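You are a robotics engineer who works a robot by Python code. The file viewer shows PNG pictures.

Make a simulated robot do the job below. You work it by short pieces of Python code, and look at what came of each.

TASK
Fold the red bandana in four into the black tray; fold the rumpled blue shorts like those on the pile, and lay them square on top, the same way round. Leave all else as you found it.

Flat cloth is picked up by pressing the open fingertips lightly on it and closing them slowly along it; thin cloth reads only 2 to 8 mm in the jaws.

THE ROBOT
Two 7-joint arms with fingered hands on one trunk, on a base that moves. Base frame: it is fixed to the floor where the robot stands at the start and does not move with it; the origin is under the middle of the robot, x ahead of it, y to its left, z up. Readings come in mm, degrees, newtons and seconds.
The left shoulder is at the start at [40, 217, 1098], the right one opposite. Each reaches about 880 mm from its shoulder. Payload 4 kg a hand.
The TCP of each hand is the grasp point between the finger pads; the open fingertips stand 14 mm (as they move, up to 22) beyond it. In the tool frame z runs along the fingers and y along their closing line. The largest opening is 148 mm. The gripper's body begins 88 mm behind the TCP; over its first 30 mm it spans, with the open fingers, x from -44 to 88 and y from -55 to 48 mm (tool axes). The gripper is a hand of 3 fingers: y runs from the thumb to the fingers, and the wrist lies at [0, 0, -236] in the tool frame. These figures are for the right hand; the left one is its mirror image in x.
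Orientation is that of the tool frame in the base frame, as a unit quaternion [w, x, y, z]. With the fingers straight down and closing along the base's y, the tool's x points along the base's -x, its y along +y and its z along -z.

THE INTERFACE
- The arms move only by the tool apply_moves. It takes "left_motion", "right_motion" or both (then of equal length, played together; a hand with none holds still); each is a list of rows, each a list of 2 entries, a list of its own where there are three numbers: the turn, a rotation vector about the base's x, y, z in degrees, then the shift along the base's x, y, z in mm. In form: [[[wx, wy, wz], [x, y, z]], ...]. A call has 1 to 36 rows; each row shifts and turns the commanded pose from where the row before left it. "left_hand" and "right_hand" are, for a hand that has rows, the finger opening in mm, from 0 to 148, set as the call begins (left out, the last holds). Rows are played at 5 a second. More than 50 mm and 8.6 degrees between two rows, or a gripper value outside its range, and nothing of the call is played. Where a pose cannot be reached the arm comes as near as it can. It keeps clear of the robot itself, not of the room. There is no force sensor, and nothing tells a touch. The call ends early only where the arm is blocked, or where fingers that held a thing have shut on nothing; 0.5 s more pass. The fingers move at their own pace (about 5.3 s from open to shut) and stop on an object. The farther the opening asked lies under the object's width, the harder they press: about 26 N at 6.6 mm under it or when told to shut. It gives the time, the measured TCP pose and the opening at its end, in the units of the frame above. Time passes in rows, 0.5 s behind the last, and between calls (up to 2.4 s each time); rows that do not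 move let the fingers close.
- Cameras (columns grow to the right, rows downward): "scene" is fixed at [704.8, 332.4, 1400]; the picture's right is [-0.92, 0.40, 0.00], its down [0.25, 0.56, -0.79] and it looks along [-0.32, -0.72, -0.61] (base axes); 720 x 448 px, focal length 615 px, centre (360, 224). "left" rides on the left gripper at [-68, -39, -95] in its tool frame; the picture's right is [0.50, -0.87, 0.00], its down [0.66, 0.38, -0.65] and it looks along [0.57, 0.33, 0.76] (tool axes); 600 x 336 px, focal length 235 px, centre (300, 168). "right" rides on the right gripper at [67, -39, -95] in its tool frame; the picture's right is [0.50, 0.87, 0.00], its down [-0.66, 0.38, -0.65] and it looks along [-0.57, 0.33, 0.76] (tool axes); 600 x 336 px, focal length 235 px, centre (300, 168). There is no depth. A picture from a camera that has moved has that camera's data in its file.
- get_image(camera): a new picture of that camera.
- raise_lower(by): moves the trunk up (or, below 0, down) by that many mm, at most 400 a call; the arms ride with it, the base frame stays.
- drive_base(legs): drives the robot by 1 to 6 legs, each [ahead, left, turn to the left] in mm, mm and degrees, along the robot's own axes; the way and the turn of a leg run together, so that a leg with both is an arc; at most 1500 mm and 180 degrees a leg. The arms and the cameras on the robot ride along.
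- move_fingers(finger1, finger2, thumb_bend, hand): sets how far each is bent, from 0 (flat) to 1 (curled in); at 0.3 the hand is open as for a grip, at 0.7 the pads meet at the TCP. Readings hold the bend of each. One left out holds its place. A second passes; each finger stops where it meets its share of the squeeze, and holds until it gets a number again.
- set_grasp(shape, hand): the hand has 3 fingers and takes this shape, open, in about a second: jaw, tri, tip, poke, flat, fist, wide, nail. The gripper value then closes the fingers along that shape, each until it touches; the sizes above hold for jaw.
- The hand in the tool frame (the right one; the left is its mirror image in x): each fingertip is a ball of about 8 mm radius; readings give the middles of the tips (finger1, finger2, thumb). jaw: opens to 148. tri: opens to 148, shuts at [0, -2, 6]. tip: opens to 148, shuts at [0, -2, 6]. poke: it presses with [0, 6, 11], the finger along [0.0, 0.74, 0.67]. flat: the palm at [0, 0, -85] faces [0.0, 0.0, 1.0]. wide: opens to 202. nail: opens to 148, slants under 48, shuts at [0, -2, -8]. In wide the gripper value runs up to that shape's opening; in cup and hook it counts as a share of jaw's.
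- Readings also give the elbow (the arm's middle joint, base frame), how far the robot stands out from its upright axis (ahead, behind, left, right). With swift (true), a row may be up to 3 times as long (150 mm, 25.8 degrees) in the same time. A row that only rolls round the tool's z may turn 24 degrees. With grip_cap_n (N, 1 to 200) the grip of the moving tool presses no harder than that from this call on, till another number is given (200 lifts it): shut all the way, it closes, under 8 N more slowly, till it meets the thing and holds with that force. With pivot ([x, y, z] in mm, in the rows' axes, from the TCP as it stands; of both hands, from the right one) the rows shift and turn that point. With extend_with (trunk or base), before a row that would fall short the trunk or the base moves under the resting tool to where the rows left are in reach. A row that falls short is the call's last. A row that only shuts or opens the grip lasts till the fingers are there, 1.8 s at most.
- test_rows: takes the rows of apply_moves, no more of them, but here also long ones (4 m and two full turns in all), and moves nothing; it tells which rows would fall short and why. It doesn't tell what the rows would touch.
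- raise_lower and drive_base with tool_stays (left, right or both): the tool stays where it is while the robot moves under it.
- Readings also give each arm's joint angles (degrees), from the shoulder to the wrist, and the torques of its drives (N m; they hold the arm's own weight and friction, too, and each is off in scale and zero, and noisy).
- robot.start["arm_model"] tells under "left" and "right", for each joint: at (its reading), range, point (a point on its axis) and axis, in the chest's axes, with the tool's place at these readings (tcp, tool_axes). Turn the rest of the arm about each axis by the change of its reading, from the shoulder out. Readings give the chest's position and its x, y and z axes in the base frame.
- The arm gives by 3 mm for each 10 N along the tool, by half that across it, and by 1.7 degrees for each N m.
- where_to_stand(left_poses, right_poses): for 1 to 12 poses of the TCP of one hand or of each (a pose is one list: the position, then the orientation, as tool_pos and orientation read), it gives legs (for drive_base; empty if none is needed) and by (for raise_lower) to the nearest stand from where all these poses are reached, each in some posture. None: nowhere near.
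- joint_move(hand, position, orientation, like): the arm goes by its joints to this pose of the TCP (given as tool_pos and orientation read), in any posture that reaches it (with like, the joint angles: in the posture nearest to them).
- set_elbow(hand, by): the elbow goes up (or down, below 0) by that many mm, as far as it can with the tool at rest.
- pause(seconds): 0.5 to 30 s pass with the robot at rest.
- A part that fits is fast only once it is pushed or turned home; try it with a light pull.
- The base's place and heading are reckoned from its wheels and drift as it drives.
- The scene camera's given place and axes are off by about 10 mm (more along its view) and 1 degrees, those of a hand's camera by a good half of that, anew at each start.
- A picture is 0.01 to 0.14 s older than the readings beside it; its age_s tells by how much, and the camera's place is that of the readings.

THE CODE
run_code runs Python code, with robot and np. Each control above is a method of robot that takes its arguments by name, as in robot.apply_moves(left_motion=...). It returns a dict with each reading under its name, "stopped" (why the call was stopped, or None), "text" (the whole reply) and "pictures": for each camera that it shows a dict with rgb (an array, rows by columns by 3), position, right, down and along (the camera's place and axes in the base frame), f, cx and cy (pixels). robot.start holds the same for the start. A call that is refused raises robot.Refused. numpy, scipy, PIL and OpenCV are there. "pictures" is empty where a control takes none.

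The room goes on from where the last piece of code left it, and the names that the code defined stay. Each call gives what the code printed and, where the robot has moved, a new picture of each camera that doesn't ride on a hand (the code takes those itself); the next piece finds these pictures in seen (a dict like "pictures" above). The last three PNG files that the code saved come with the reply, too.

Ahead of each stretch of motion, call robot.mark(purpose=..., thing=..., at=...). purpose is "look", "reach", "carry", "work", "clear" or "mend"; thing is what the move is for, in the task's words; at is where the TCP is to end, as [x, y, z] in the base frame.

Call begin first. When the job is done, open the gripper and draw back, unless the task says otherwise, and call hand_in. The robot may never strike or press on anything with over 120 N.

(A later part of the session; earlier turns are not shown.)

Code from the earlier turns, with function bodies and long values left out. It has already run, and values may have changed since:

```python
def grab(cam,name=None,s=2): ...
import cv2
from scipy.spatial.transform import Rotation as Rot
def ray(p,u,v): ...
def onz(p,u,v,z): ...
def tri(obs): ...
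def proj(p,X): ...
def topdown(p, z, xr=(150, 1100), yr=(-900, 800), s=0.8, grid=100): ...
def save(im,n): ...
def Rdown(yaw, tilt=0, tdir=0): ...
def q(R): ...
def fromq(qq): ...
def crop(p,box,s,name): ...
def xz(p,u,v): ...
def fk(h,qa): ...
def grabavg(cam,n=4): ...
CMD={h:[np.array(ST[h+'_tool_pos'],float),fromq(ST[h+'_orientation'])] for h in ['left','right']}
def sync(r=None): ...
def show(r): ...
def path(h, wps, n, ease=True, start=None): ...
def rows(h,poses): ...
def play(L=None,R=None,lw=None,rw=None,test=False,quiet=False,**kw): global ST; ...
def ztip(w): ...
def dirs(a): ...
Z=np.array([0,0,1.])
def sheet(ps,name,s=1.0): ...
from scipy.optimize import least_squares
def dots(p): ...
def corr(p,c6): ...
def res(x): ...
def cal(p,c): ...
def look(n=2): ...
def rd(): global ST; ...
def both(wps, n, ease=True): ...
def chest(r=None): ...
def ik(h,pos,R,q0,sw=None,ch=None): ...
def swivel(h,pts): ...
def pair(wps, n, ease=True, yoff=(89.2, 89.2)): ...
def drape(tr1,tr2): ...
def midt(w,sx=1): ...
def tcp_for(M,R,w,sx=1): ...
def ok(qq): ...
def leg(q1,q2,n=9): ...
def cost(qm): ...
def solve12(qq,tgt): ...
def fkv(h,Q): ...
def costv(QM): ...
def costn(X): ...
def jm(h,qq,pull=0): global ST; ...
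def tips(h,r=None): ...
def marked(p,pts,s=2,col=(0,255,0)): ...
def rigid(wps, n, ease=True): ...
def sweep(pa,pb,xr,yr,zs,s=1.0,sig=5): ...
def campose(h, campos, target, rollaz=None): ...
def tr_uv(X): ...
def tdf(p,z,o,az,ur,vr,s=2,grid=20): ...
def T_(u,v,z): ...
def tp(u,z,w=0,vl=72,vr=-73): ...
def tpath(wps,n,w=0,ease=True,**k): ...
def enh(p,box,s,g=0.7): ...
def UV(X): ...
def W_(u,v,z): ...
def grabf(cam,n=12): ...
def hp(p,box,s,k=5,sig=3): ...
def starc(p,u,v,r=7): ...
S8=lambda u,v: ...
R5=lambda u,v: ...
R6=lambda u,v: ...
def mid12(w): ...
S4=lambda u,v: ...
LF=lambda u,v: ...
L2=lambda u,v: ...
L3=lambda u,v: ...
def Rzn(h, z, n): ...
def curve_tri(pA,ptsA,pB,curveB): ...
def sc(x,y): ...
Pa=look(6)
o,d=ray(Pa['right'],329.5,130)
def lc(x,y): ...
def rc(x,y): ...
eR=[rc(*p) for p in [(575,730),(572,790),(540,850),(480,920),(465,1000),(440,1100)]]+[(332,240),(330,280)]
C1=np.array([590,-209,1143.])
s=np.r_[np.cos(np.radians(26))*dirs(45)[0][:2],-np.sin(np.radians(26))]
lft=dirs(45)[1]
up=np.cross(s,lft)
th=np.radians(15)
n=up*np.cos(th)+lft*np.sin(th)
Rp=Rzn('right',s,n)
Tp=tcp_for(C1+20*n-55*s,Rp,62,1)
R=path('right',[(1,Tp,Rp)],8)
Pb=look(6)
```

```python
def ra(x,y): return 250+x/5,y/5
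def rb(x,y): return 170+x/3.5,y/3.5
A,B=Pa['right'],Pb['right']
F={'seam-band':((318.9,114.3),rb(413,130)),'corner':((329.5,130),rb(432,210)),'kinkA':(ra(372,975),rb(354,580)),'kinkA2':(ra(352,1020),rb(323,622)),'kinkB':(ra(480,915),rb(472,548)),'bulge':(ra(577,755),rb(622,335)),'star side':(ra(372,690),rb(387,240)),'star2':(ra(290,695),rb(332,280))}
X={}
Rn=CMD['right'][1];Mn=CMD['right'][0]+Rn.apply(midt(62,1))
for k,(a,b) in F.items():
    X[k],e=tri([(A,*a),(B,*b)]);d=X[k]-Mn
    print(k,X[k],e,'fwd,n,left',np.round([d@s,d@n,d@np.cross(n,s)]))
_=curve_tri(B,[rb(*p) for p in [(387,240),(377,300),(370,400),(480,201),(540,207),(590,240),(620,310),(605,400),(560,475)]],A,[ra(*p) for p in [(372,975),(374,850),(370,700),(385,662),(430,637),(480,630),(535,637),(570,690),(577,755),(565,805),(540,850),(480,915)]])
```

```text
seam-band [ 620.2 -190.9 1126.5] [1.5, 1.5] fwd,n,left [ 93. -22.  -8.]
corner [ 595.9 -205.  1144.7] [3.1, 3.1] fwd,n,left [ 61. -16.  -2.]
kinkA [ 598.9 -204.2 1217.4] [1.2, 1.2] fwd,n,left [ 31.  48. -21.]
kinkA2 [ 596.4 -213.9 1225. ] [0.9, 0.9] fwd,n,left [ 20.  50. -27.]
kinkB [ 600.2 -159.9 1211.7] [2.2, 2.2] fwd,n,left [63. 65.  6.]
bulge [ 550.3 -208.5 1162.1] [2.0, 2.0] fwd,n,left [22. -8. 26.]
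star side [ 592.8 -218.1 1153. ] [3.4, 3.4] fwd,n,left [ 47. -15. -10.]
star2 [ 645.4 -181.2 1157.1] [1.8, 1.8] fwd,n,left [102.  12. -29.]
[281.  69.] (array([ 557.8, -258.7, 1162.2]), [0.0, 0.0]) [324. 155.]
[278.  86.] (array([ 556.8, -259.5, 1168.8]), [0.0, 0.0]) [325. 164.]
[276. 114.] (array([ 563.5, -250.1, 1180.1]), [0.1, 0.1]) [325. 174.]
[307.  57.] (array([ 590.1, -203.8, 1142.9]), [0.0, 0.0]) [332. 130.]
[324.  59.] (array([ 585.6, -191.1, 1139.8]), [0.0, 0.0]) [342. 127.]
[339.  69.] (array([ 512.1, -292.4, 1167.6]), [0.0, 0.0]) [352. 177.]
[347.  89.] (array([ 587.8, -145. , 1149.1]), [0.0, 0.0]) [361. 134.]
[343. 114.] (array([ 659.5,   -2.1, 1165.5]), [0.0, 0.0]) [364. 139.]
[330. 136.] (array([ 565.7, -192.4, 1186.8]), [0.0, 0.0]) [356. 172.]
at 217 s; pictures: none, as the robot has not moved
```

```python
Pb2=look(5);B2=Pb2['right']
old=np.array([[590.6,-188.5,1200],[576.5,-185,1174],[565,-180,1145],[567,-173,1138],[576,-158,1135],[584,-146,1134],[594,-140,1135],[606,-141,1143],[617,-144,1152],[621,-158,1170],[620,-168,1197]])
eA=np.array([ra(*p) for p in [(345,1100),(352,1020),(372,975),(374,850),(370,700),(385,662),(430,637),(480,630),(535,637),(570,690),(577,755),(565,805),(540,850),(480,915),(465,1000),(440,1100)]])
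eB=np.array([rb(*p) for p in [(305,750),(323,622),(354,580),(370,400),(377,300),(387,240),(405,217),(440,204),(480,201),(540,207),(590,240),(620,310),(605,400),(560,475),(520,517),(472,548),(440,630),(400,730)]])
def dens(c): 
    t=np.linspace(0,len(c)-1,600);return np.stack([np.interp(t,np.arange(len(c)),c[:,k]) for k in (0,1)],1)
dA,dB=dens(eA),dens(eB)
def model(x): return Rot.from_euler('z',x[0],degrees=True).apply(old-old[3])+x[1:4]
def res(x):
    M=model(x);e=[]
    for p,d in ((A,dA),(B,dB)):
        uv,_=proj(p,M);e+=list(np.min(np.linalg.norm(uv[:,None]-d[None],axis=2),1))
    e+=list(proj(A,M[3:4])[0][0]-(329.5,130))+list(proj(B,M[3:4])[0][0]-rb(432,210))
    return np.array(e)
sol=least_squares(res,[70,596,-205,1142],diff_step=1e-3,loss='soft_l1');print(sol.x,np.abs(sol.fun).mean())
M=model(sol.x);lf=np.cross(n,s)
for m in M: d=m-Mn;print(m.round(),np.round([d@s,d@n,d@lf]))
print('tips',[np.round([(t-Mn)@s,(t-Mn)@n,(t-Mn)@lf]) for t in tips('right')])
save(marked(B2,list(M),2.5),'a1')
```

```text
[  83.31120713  602.13652493 -202.60483873 1145.34030501] 3.6419654314179173
[ 620. -181. 1207.] [ 64.  53. -21.]
[ 615. -195. 1181.] [ 63.  23. -19.]
[ 609. -205. 1152.] [ 65.  -8. -14.]
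[ 602. -203. 1145.] [ 66. -13.  -6.]
[ 588. -192. 1142.] [ 65. -13.  12.]
[ 577. -183. 1141.] [ 64. -10.  26.]
[ 573. -172. 1142.] [68. -5. 36.]
[ 575. -160. 1150.] [73.  8. 39.]
[ 579. -150. 1159.] [79. 22. 40.]
[ 594. -147. 1177.] [81. 40. 27.]
[ 603. -149. 1204.] [74. 64. 11.]
tips [array([-0., -1., 32.]), array([-1., 57., -1.]), array([  0.,  -0., -34.])]
at 217 s; pictures: a1.png
```

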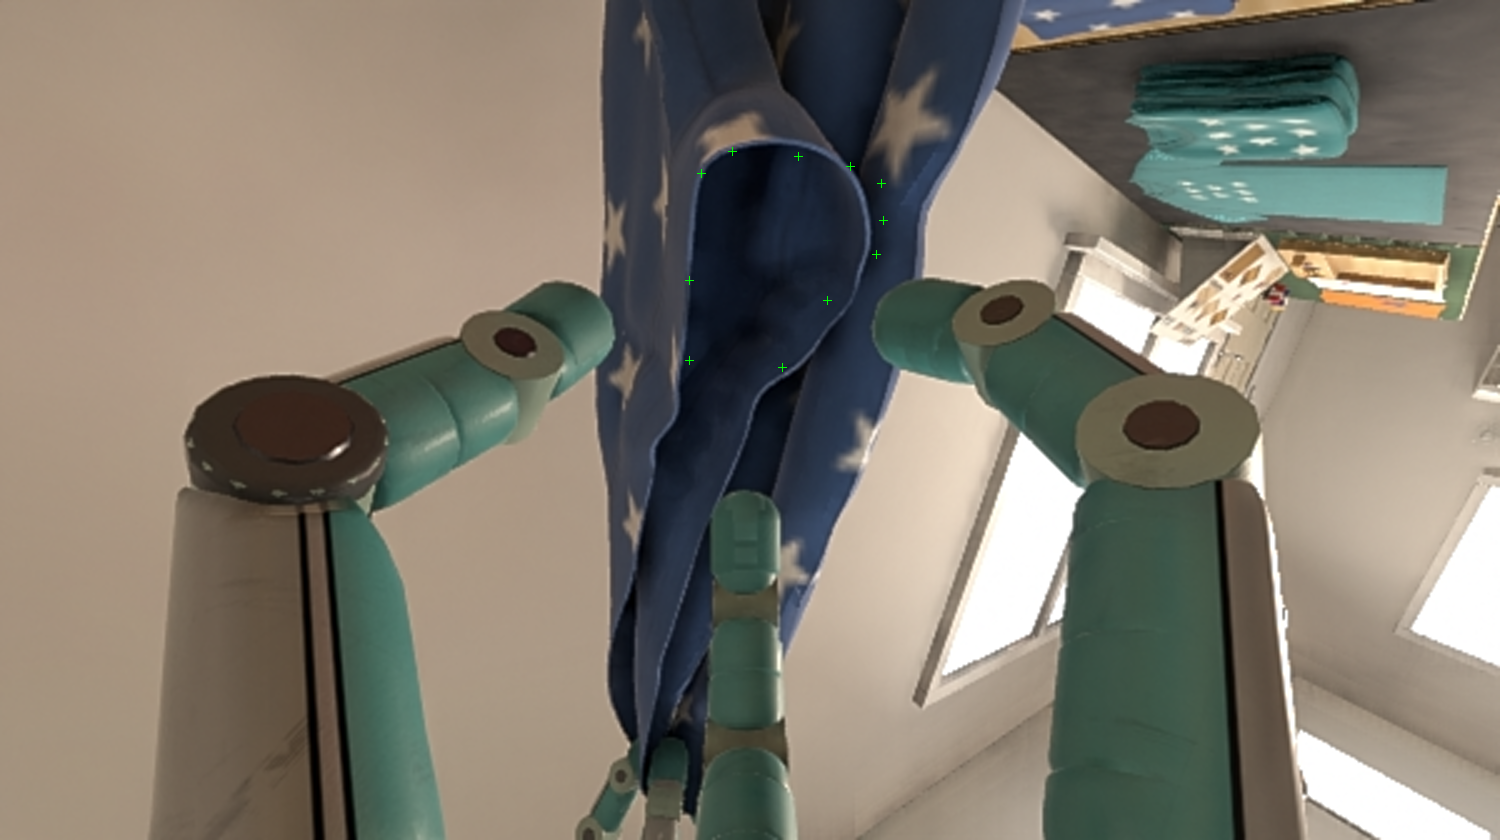

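```python
def HP(f,nn,l): return Mn+f*s+nn*n+l*lf
th=np.radians(18);n2=n*np.cos(th)+lf*np.sin(th)
Rg=Rzn('right',s,n2);Rm_=Rzn('right',s,n*np.cos(th/3)+lf*np.sin(th/3))
Mg=HP(87,2,5)
R=path('right',[(0.35,tcp_for(HP(45,-28,3),Rn,68,1)),(0.65,tcp_for(HP(85,-24,4),Rm_,68,1),Rm_),(1,tcp_for(Mg,Rg,68,1),Rg)],14)
robot.mark(purpose='reach',thing='second waist corner of the blue shorts',at=[float(x) for x in R[-1][0]])
r=play(None,R,rw=68)
Pc=look(4)
save(enh(Pc['right'],(150,0,450,300),3.5),'a1')
```

```text
t 220.7 stopped None base [50.5, -114.5, -0.0] chest [60.8, -119.6, 1317.8]
left [629.7, -116.1, 1425.2] err [-0.3 -1.1  0.2] rot [0.3 0.1 0.1] w 0.0 [0.68, 0.68, 0.7] tips [[-9.5, 5.8, 8.5], [7.3, 4.6, 8.2], [-0.4, -7.0, 7.0]]
   q [132.3, -8.8, -107.8, 45.7, -119.7, 130.5, 110.7] tau [18.18, 4.74, 2.45, -4.81, -0.67, -0.39, 0.05] elb [365.0, 15.0, 1552.0]
right [603.0, -165.8, 1165.5] err [ 0.4 -0.5  0.1] rot [-0.1 -0.1  0. ] w 67.8 [0.51, 0.52, 0.52] tips [[37.1, 21.2, 6.3], [-36.7, 20.8, 5.8], [-0.4, -42.6, 5.4]]
   q [61.1, 43.0, -61.8, 125.5, -154.6, 61.8, 107.2] tau [12.15, 1.69, 5.12, 1.52, -0.62, -0.51, -0.02] elb [351.0, -564.0, 1193.0]
at 222 s; pictures: scene, a1.png
```

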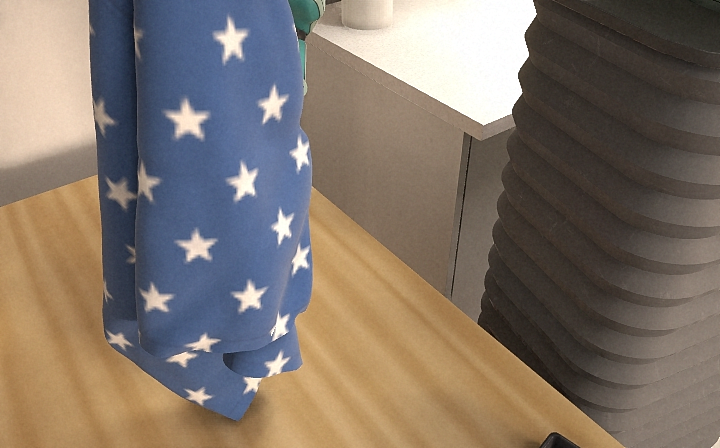

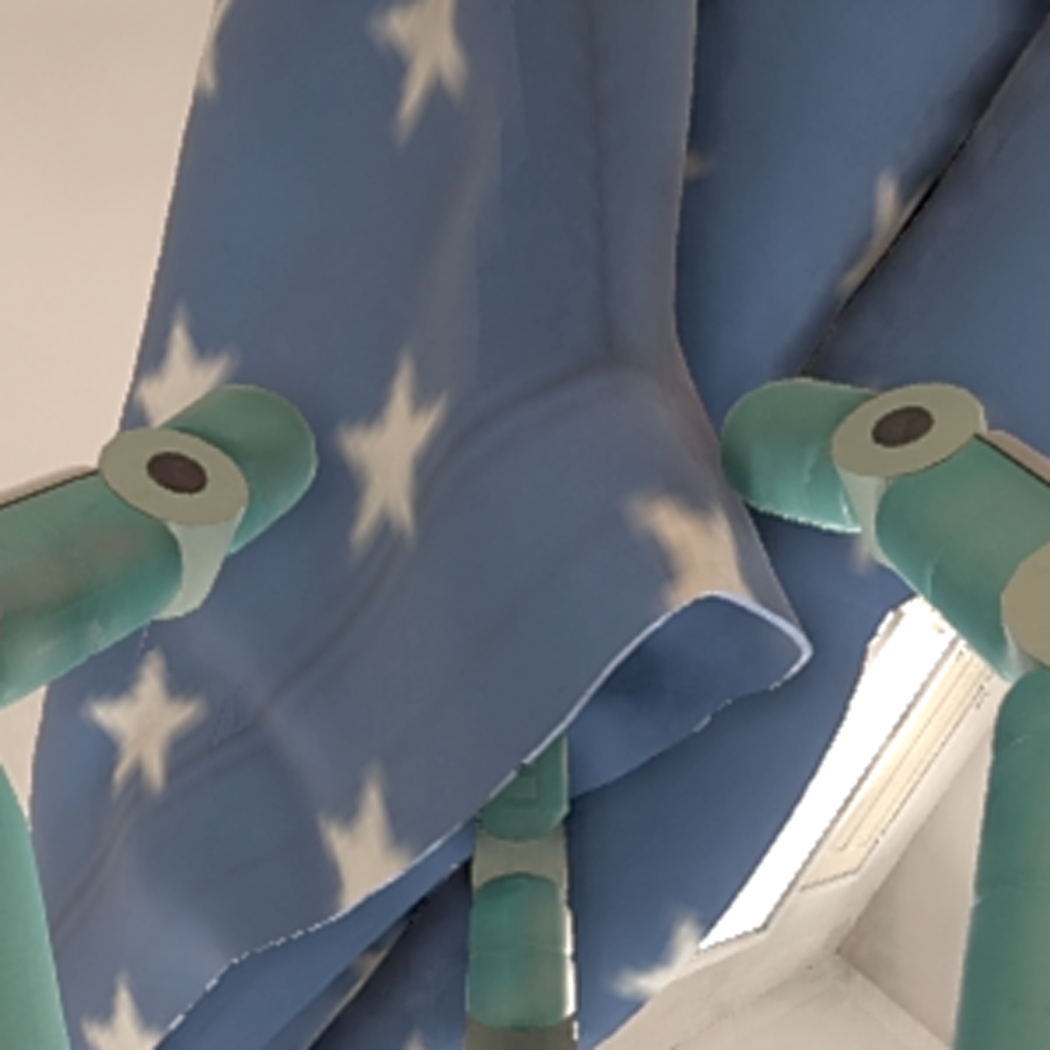

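```python
r=robot.move_fingers(finger2=0.66,hand='right');ST=r;show(r)
Pd=look(4)
save(enh(Pd['right'],(150,0,450,300),3.5),'a1')
```

```text
t 222.8 stopped None base [50.5, -114.5, -0.0] chest [60.8, -119.6, 1317.8]
left [629.7, -116.1, 1425.2] err [-0.3 -1.1  0.2] rot [0.3 0.1 0.1] w 0.0 [0.68, 0.68, 0.7] tips [[-9.5, 5.8, 8.5], [7.3, 4.6, 8.2], [-0.4, -7.0, 7.0]]
   q [132.3, -8.8, -107.8, 45.7, -119.7, 130.6, 110.7] tau [18.19, 4.36, 2.42, -4.56, -0.7, -0.4, 0.06] elb [365.0, 15.0, 1552.0]
right [603.1, -166.2, 1166.0] err [ 0.5 -0.9  0.6] rot [-0.1 -0.1  0. ] w 57.8 [0.51, 0.66, 0.52] tips [[37.1, 21.2, 6.3], [-14.2, 8.2, 5.9], [-0.4, -42.6, 5.4]]
   q [61.2, 43.0, -61.7, 125.5, -154.5, 61.7, 107.1] tau [11.79, 1.67, 5.25, 1.33, -0.61, -0.59, 0.02] elb [351.0, -564.0, 1194.0]
at 224 s; pictures: scene, a1.png
```

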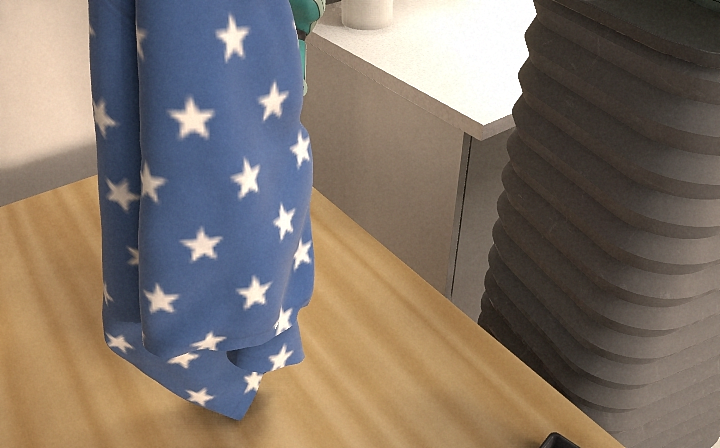

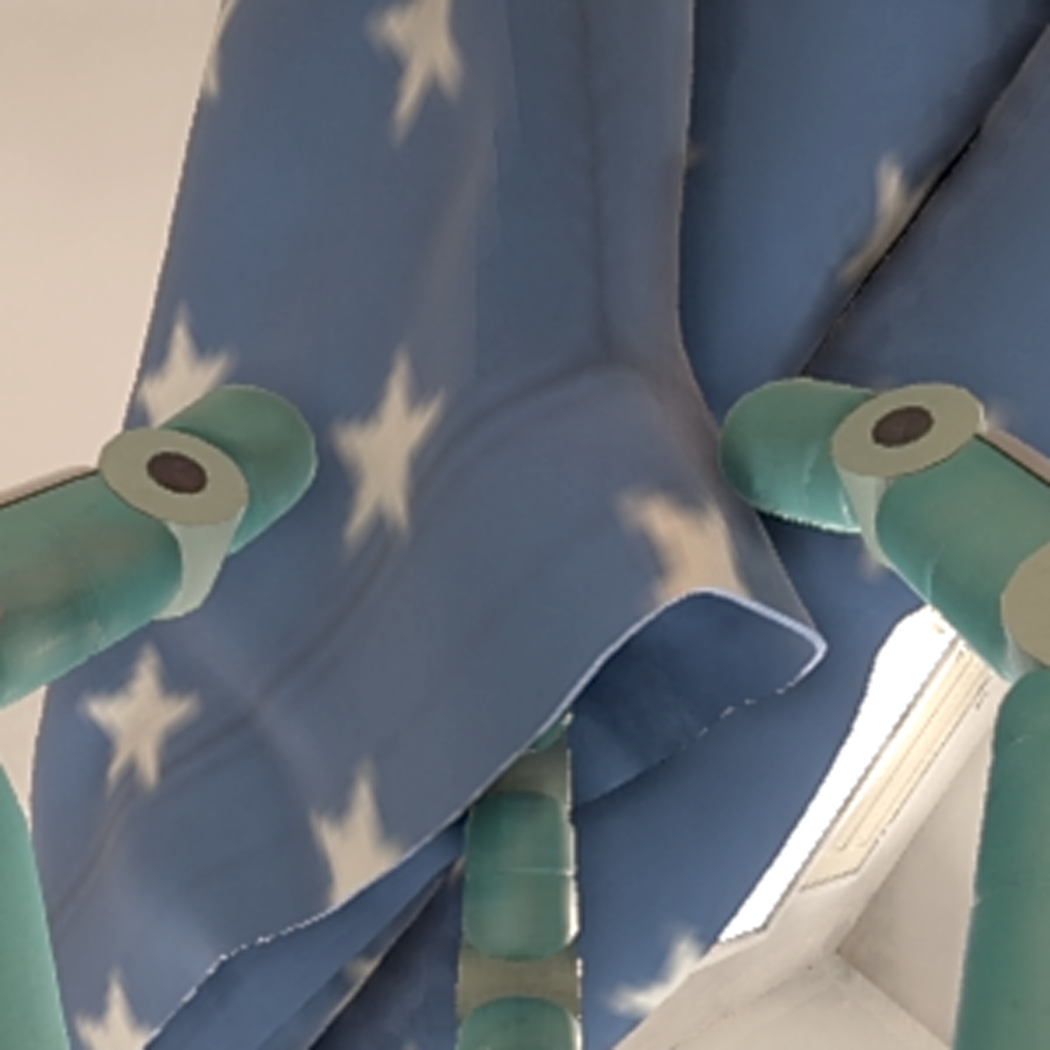

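```python
def rd(x,y): return 150+x/3.5,y/3.5
D=Pd['right']
obs={'corner':((329.5,130),rb(432,210),rd(703,590)),'seam-band':((318.9,114.3),rb(413,130),rd(603,364)),'S2':(ra(290,697),rb(332,280),rd(388,455)),'S1':(ra(366,915),rb(352,510),rd(365,878)),'S3':(ra(267,932),rb(282,524),rd(142,717)),'S4':(ra(208,738),rb(265,323),rd(180,385)),'S5':(ra(215,487),rb(307,48),rd(422,45))}
keys=list(obs);G=CMD['left'][0]
def mv(X,r): return Rot.from_rotvec(np.radians(r)).apply(X-G)+G
def res(x):
    Xs=x[6:].reshape(-1,3);e=[]
    for j,(p,r) in enumerate(((A,x[0:3]),(B,x[3:6]),(D,np.zeros(3)))):
        e+=list((proj(p,mv(Xs,r))[0]-np.array([obs[k][j] for k in keys])).ravel())
    e+=[x[0]/0.7,x[1]/0.7,(x[2]-10)/4,x[3]/0.7,x[4]/0.7,(x[5]-10)/4,(x[0]-x[3])/0.3,(x[1]-x[4])/0.3,(x[2]-x[5])/2]
    I={k:Xs[i] for i,k in enumerate(keys)}
    for a,b,l in (('S2','S3',79),('S1','S2',67),('S1','S3',67),('S2','S4',67),('S3','S4',67),('corner','S1',76)):
        e.append((np.linalg.norm(I[a]-I[b])-l)/3)
    return np.array(e)
x0=np.r_[0,0,10,0,0,10,np.array([[596,-205,1145],[620,-191,1126],[640,-185,1157],[600,-200,1215],[650,-185,1230],[680,-160,1180],[660,-160,1100]]).ravel()]
sol=least_squares(res,x0);print(sol.x[:6].round(1),np.abs(sol.fun).max().round(1),sol.fun[-6:].round(1))
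Xs=sol.x[6:].reshape(-1,3);Rg_=CMD['right'][1];sg=Rg_.apply(Z);ng=Rg_.apply([-.866,.5,0]);lg=np.cross(ng,sg);Mg_=CMD['right'][0]+Rg_.apply(midt(68,1))
for k,x in zip(keys,Xs): d=x-Mg_;print(k,x.round(),np.round([d@sg,d@ng,d@lg]))
print('tips',[np.round([(t-Mg_)@sg,(t-Mg_)@ng,(t-Mg_)@lg]) for t in tips('right')])
```

```text
[ 0.7 -1.8  7.6  0.2 -1.6  9.6] 6.2 [ 0.1 -3.3  0.2  0.1 -1.2 -3.6]
corner [ 572. -204. 1150.] [-44. -12.  14.]
seam-band [ 597. -193. 1133.] [-13. -20.   8.]
S2 [ 623. -187. 1158.] [ -4.  -1. -21.]
S1 [ 595. -187. 1208.] [-43.  40. -24.]
S3 [ 658. -167. 1227.] [  1.  59. -73.]
S4 [ 686. -167. 1170.] [ 44.  13. -66.]
S5 [ 647. -189. 1107.] [ 33. -44. -16.]
tips [array([-0., -1., 36.]), array([-1., 37., -1.]), array([ -1.,  -0., -38.])]
at 224 s; pictures: none, as the robot has not moved
```

```python
Tn=CMD['right'][0]-17*sg+6*lg-5*ng
robot.mark(purpose='reach',thing='second waist corner of the blue shorts',at=[float(x) for x in Tn])
r=play(None,path('right',[(1,Tn)],3),quiet=True)
r=robot.move_fingers(finger1=0.64,thumb_bend=0.64,hand='right');ST=r;show(r)
Pe=look(4)
save(enh(Pe['right'],(150,0,450,300),3.5),'a1')
```

```text
t 226.2 stopped None base [50.5, -114.5, -0.0] chest [60.7, -119.7, 1317.8]
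left [629.6, -116.1, 1425.2] err [-0.4 -1.1  0.2] rot [ 0.3 -0.   0. ] w 0.0 [0.68, 0.68, 0.7] tips [[-9.5, 5.8, 8.5], [7.3, 4.6, 8.2], [-0.4, -7.0, 7.0]]
   q [132.3, -8.8, -107.8, 45.7, -119.7, 130.5, 110.7] tau [18.31, 4.45, 2.47, -4.51, -0.71, -0.4, 0.03] elb [365.0, 15.0, 1552.0]
right [588.6, -177.5, 1166.8] err [ 0.7 -0.7  0.7] rot [-0.  -0.1  0.1] w 18.6 [0.64, 0.66, 0.64] tips [[17.2, 9.0, 5.8], [-14.2, 8.2, 5.9], [0.0, -18.2, 6.6]]
   q [60.1, 45.5, -60.8, 128.7, -154.6, 62.2, 107.7] tau [11.07, 1.97, 5.07, 1.3, -0.6, -0.58, 0.02] elb [340.0, -577.0, 1194.0]
at 227 s; pictures: scene, a1.png
```

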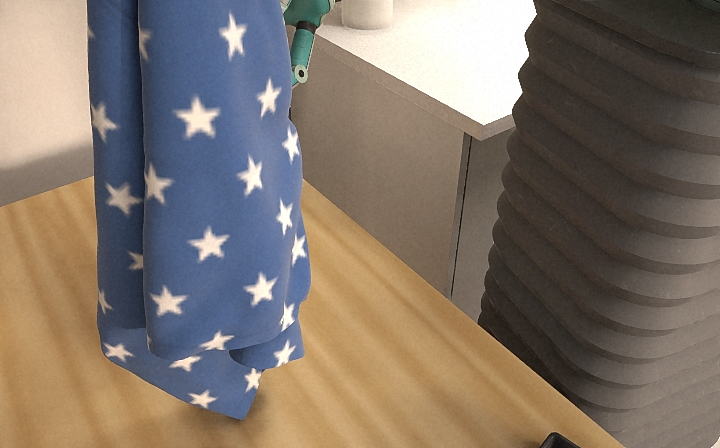

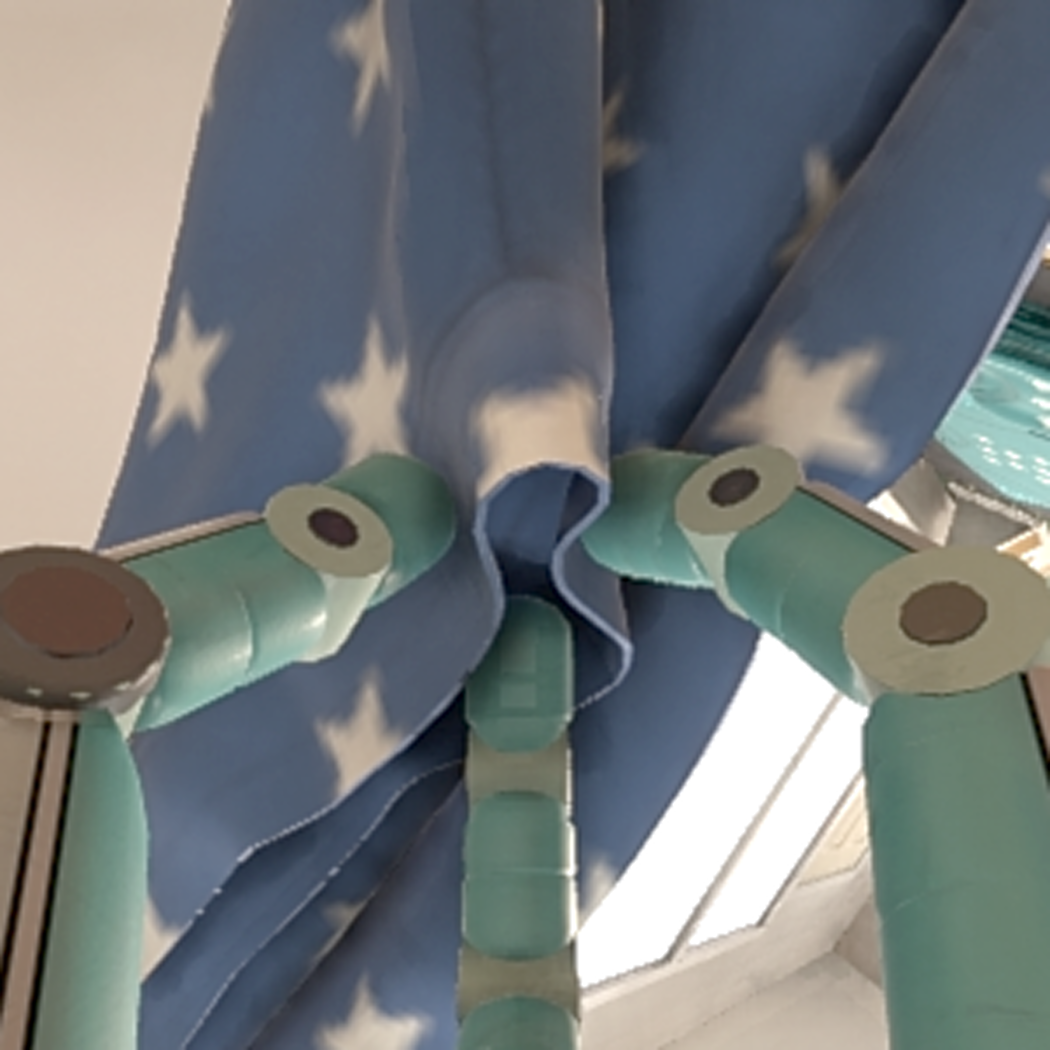

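```python
Tn=CMD['right'][0]+3*sg-2*ng
robot.mark(purpose='reach',thing='second waist corner of the blue shorts',at=[float(x) for x in Tn])
r=play(None,path('right',[(0.3,Tn),(1,Tn)],6),rw=0,grip_cap_n=20)
Pe=look(4)
save(enh(Pe['right'],(150,0,450,300),3.5),'a1')
```

```text
t 228.8 stopped None base [50.5, -114.5, -0.0] chest [60.7, -119.7, 1317.8]
left [629.7, -116.1, 1425.2] err [-0.3 -1.1  0.2] rot [0.3 0.1 0.1] w 0.0 [0.68, 0.68, 0.7] tips [[-9.5, 5.8, 8.5], [7.3, 4.6, 8.2], [-0.4, -7.0, 7.0]]
   q [132.2, -8.8, -107.8, 45.7, -119.7, 130.5, 110.7] tau [18.4, 4.38, 2.44, -4.67, -0.73, -0.43, 0.04] elb [365.0, 15.0, 1552.0]
right [590.1, -177.1, 1163.8] err [ 0.1 -0.9  0.5] rot [-0.1 -0.1  0. ] w 0.0 [0.68, 0.7, 0.7] tips [[7.4, 4.5, 8.0], [-6.4, 3.7, 8.0], [0.1, -9.1, 6.6]]
   q [59.6, 45.4, -60.8, 128.3, -154.7, 61.8, 107.5] tau [11.1, 2.15, 4.96, 1.3, -0.56, -0.53, 0.04] elb [339.0, -576.0, 1192.0]
at 229 s; pictures: scene, a1.png
```

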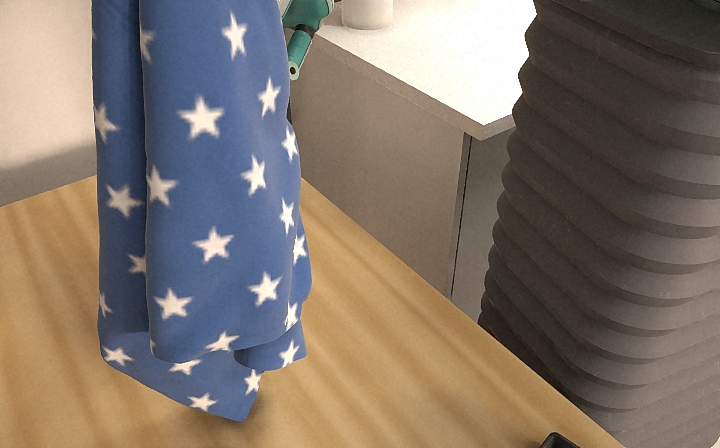

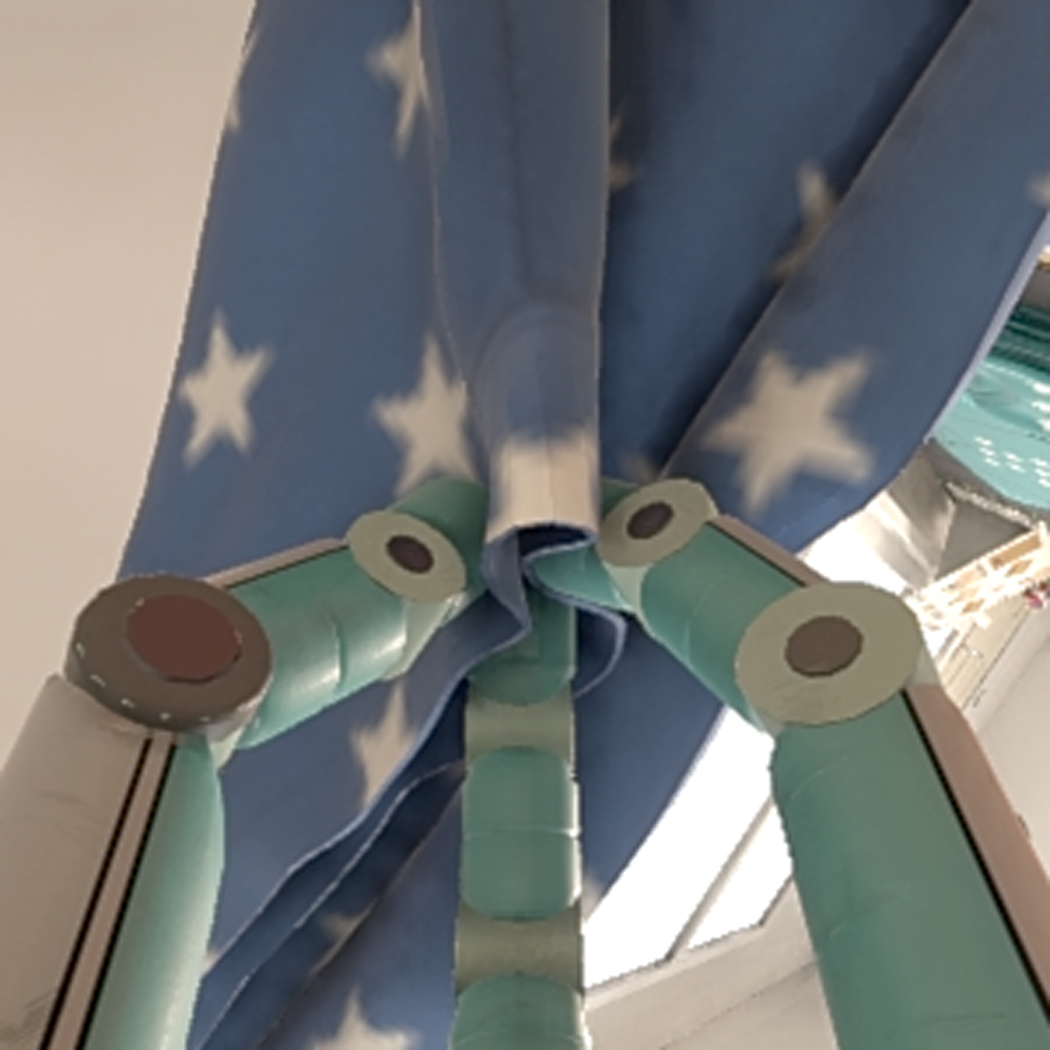

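```python
zt=np.array([np.sin(np.radians(48)),0,-np.cos(np.radians(48))])
RLs=Rzn('left',zt,(0,-1,0));RRs=Rzn('right',zt,(0,1,0))
L=path('left',[(0.5,(675,-55,1405)),(1,(740,-12,1345),RLs)],24)
R=path('right',[(0.5,(650,-290,1260)),(1,(740,-327,1345),RRs)],24)
print([round(float(np.linalg.norm(a[0]-b[0]))) for a,b in zip(L,R)])
r=play(L,R,test=True)
```

```text
[270, 268, 266, 264, 263, 263, 264, 266, 268, 271, 274, 277, 280, 284, 287, 291, 295, 299, 303, 306, 309, 311, 313, 315]
left_motion 24 max step 9.5 4.2
right_motion 24 max step 15.7 2.7
every row is in reach
left fingertips at the last pose, as now bent (base frame): [[739.0, -9.0, 1333.0], [745.0, -22.0, 1339.0], [749.0, -10.0, 1345.0]]
right fingertips at the last pose, as now bent (base frame): [[741.0, -332.0, 1334.0], [746.0, -321.0, 1340.0], [751.0, -332.0, 1346.0]]
at 229 s; pictures: scene
```

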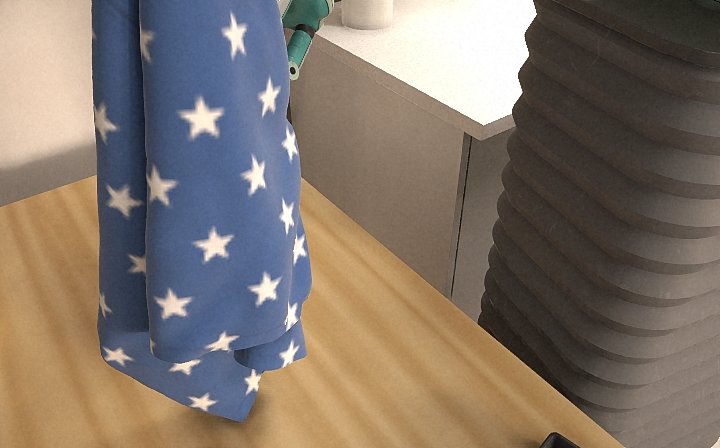

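```python
robot.mark(purpose='carry',thing='blue shorts: spread the waistband',at=[740,-170,1345])
r=play(L,R)
P=look(4)
sheet([P['left'],P['right']],'a0',1.5)
```

```text
t 234.6 stopped None base [50.5, -114.5, -0.0] chest [61.5, -118.4, 1317.1]
left [738.4, -13.8, 1344.7] err [-1.6 -1.8 -0.3] rot [ 0.1 -0.  -0.1] w 0.0 [0.68, 0.68, 0.7] tips [[-9.0, 7.4, 7.0], [8.1, 3.6, 9.1], [-0.4, -7.0, 7.0]]
   q [120.5, 23.3, -103.6, 87.5, -130.1, 82.1, 75.6] tau [19.0, 1.04, 5.25, -4.53, -1.04, -0.03, -0.02] elb [397.0, 217.0, 1488.0]
right [740.5, -326.3, 1345.1] err [0.5 0.7 0.1] rot [ 0.1 -0.1  0.1] w 0.0 [0.69, 0.69, 0.7] tips [[6.3, 4.8, 6.9], [-6.4, 3.7, 8.0], [0.1, -9.1, 6.6]]
   q [107.3, 36.8, -82.1, 90.4, -143.5, 94.9, 55.5] tau [15.84, -0.46, 5.18, -2.47, -1.62, -0.29, 0.04] elb [390.0, -529.0, 1414.0]
at 237 s; pictures: scene, a0.png
```

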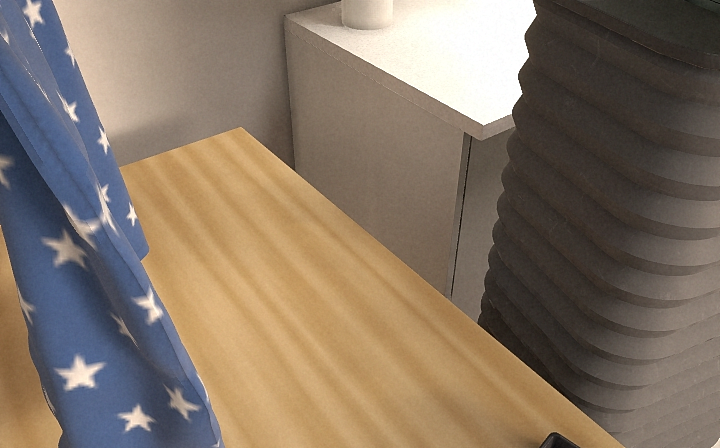

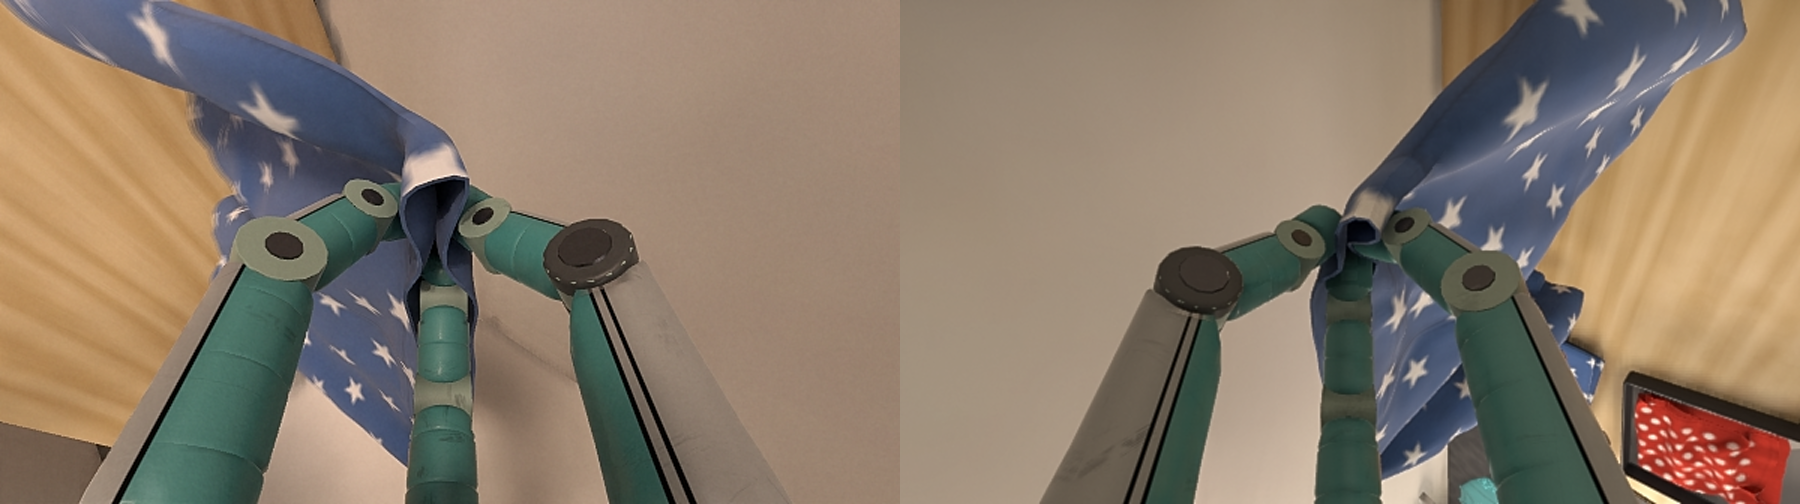

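```python
P=look(6);Psp=P
def front(p,x,yr=(-520,180),zr=(780,1400),s=1.2,grid=100):
    W=int((yr[1]-yr[0])*s);H=int((zr[1]-zr[0])*s);cc,rr=np.meshgrid(np.arange(W),np.arange(H))
    X=np.stack([np.full(cc.shape,x),yr[1]-cc/s,zr[1]-rr/s],-1);uv,d=proj(p,X);uv[d<=1]=-100
    im=cv2.remap(p['rgb'],uv[...,0].astype(np.float32),uv[...,1].astype(np.float32),cv2.INTER_CUBIC)
    for z in range(int(np.ceil(zr[0]/grid))*grid,zr[1]+1,grid): r=int((zr[1]-z)*s);cv2.line(im,(0,r),(14,r),(0,255,0),1);cv2.putText(im,str(z),(16,r+4),0,0.4,(255,255,0),1)
    for y in range(int(np.ceil(yr[0]/grid))*grid,yr[1]+1,grid): c=int((yr[1]-y)*s);cv2.line(im,(c,0),(c,14),(0,255,0),1);cv2.putText(im,str(y),(c+2,24),0,0.4,(255,255,0),1)
    return im
save(np.hstack([front(P['left'],765),front(P['right'],765)]),'a1')
save(enh(P['left'],(100,40,360,336),3.5),'a2')
save(enh(P['right'],(260,0,580,336),3.2),'a3')
```

```text
at 237 s; pictures: a1.png, a2.png, a3.png
```

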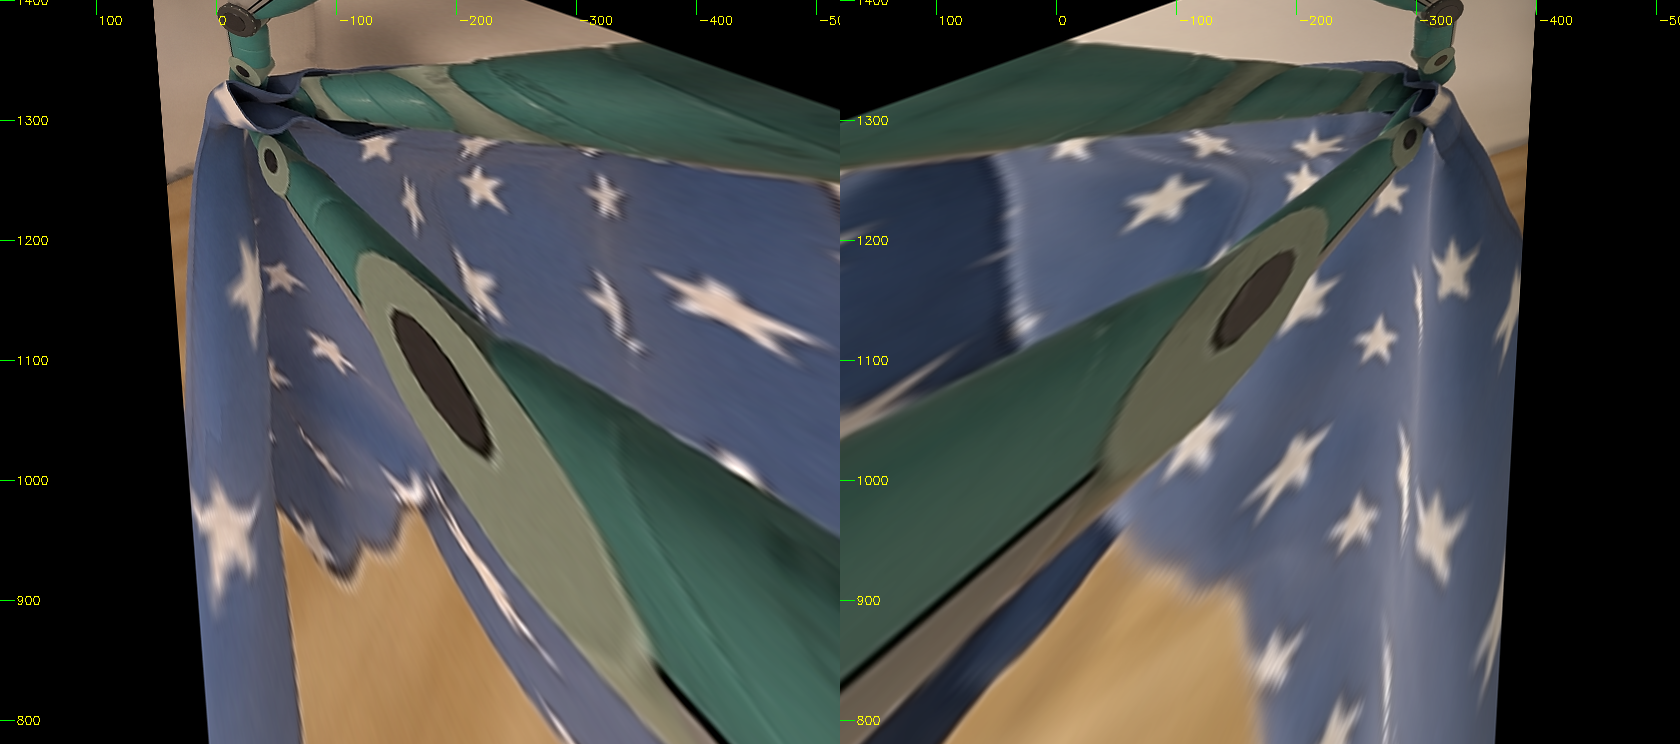

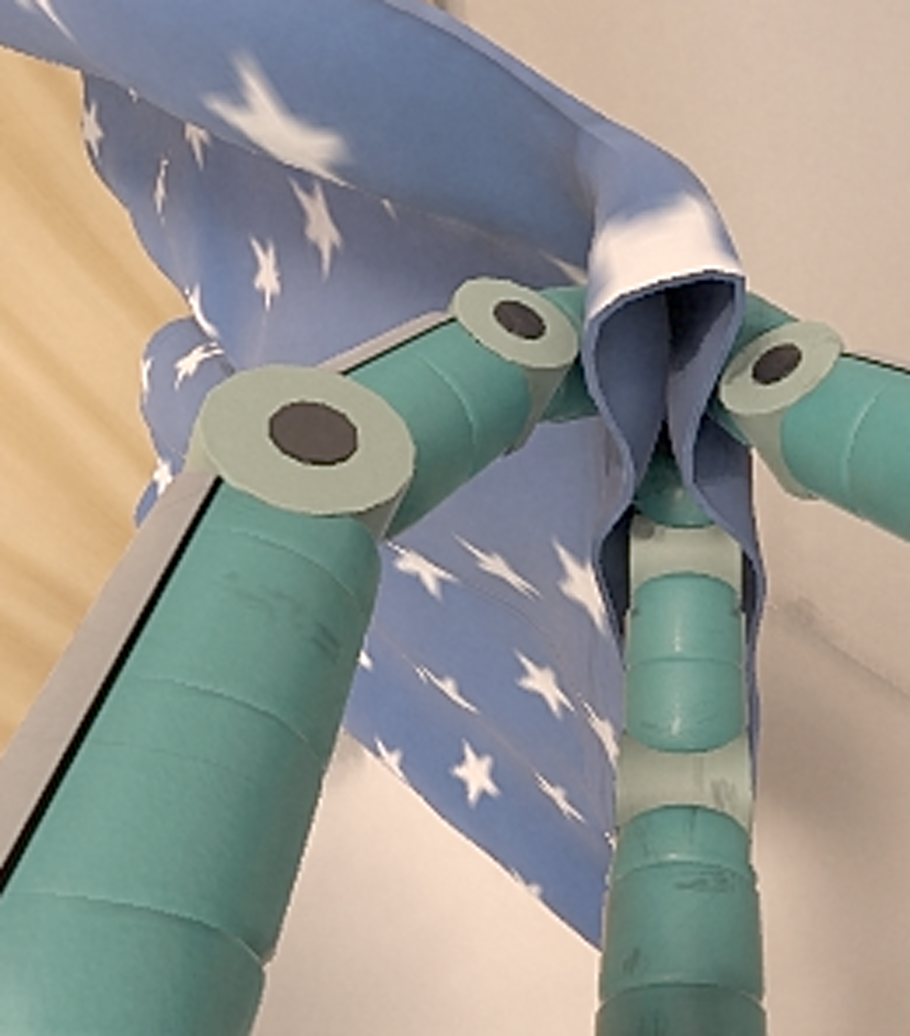

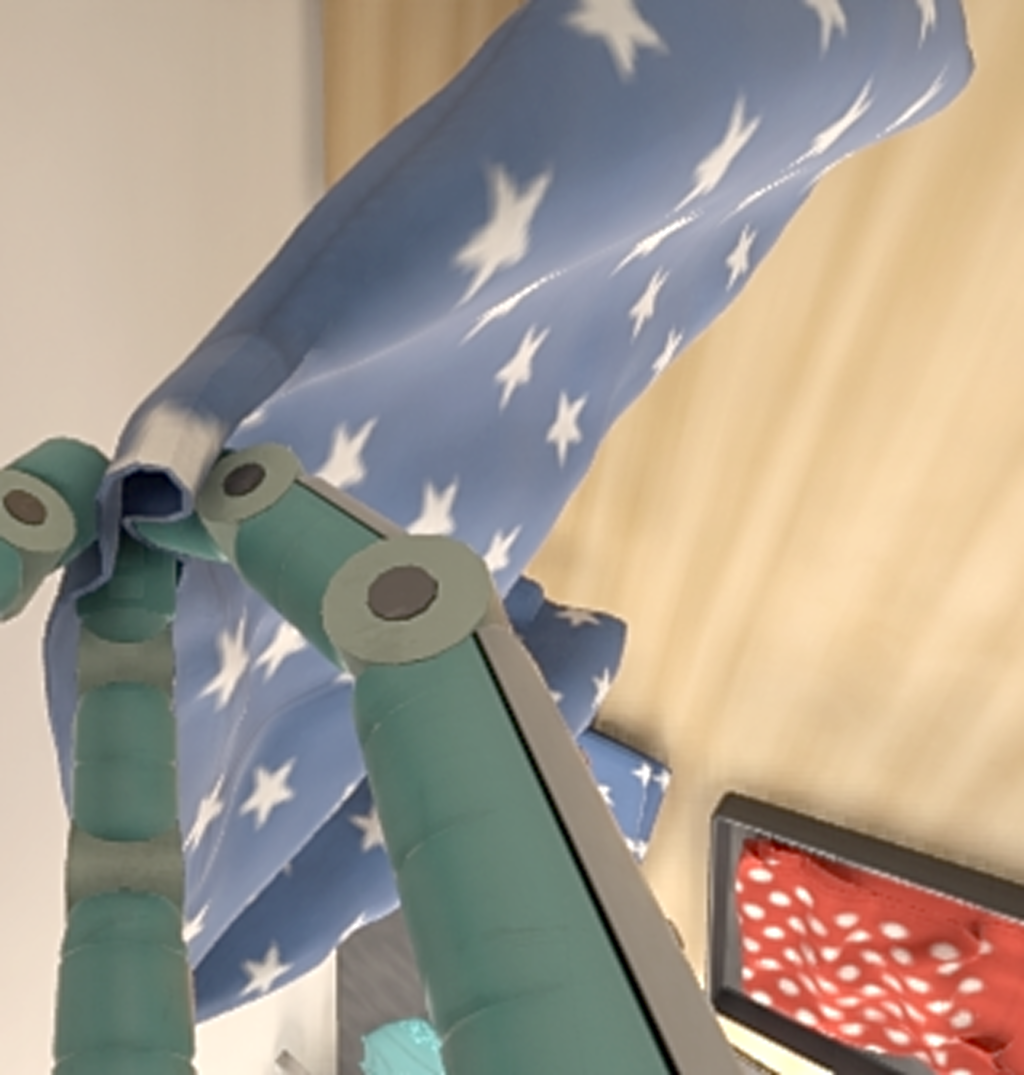

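```python
cam=np.array([[704.8,332.4,1400]])
cands=[]
for name,val in list(globals().items()):
    if isinstance(val,dict):
        items=[(name,val)] if 'rgb' in val else [(name+'/'+k,v) for k,v in val.items() if isinstance(v,dict) and 'rgb' in v]
        for nm,p in items:
            try:
                uv,d=proj(p,cam)
                if d[0]>50 and 0<uv[0,0]<p['rgb'].shape[1] and 0<uv[0,1]<p['rgb'].shape[0]: cands.append((nm,p,uv[0].round(),round(float(d[0]))))
            except Exception as e: pass
print([(c[0],c[2],c[3]) for c in cands])
ims=[]
for nm,p,uv,d in cands[:40]:
    im=p['rgb'].copy();cv2.circle(im,(int(uv[0]),int(uv[1])),18,(0,255,0),1);cv2.putText(im,nm,(5,15),0,0.5,(0,255,0),1);ims.append(dict(rgb=im))
sheet(ims[:8],'a1',1.0)
```

```text
code2:18: RuntimeWarning: invalid value encountered in divide
  return np.stack([p['cx']+p['f']*(X@p['right'])/z,p['cy']+p['f']*(X@p['down'])/z],-1),z
[('D', array([304., 235.]), 652), ('A', array([398., 207.]), 757), ('B', array([358., 205.]), 703), ('Pa/right', array([398., 207.]), 757), ('Pb/right', array([358., 205.]), 703), ('Pb2/right', array([358., 205.]), 703), ('B2', array([358., 205.]), 703), ('Pc/right', array([305., 235.]), 652), ('Pd/right', array([304., 235.]), 652), ('Pe/right', array([302., 232.]), 668)]
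at 237 s; pictures: a1.png
```

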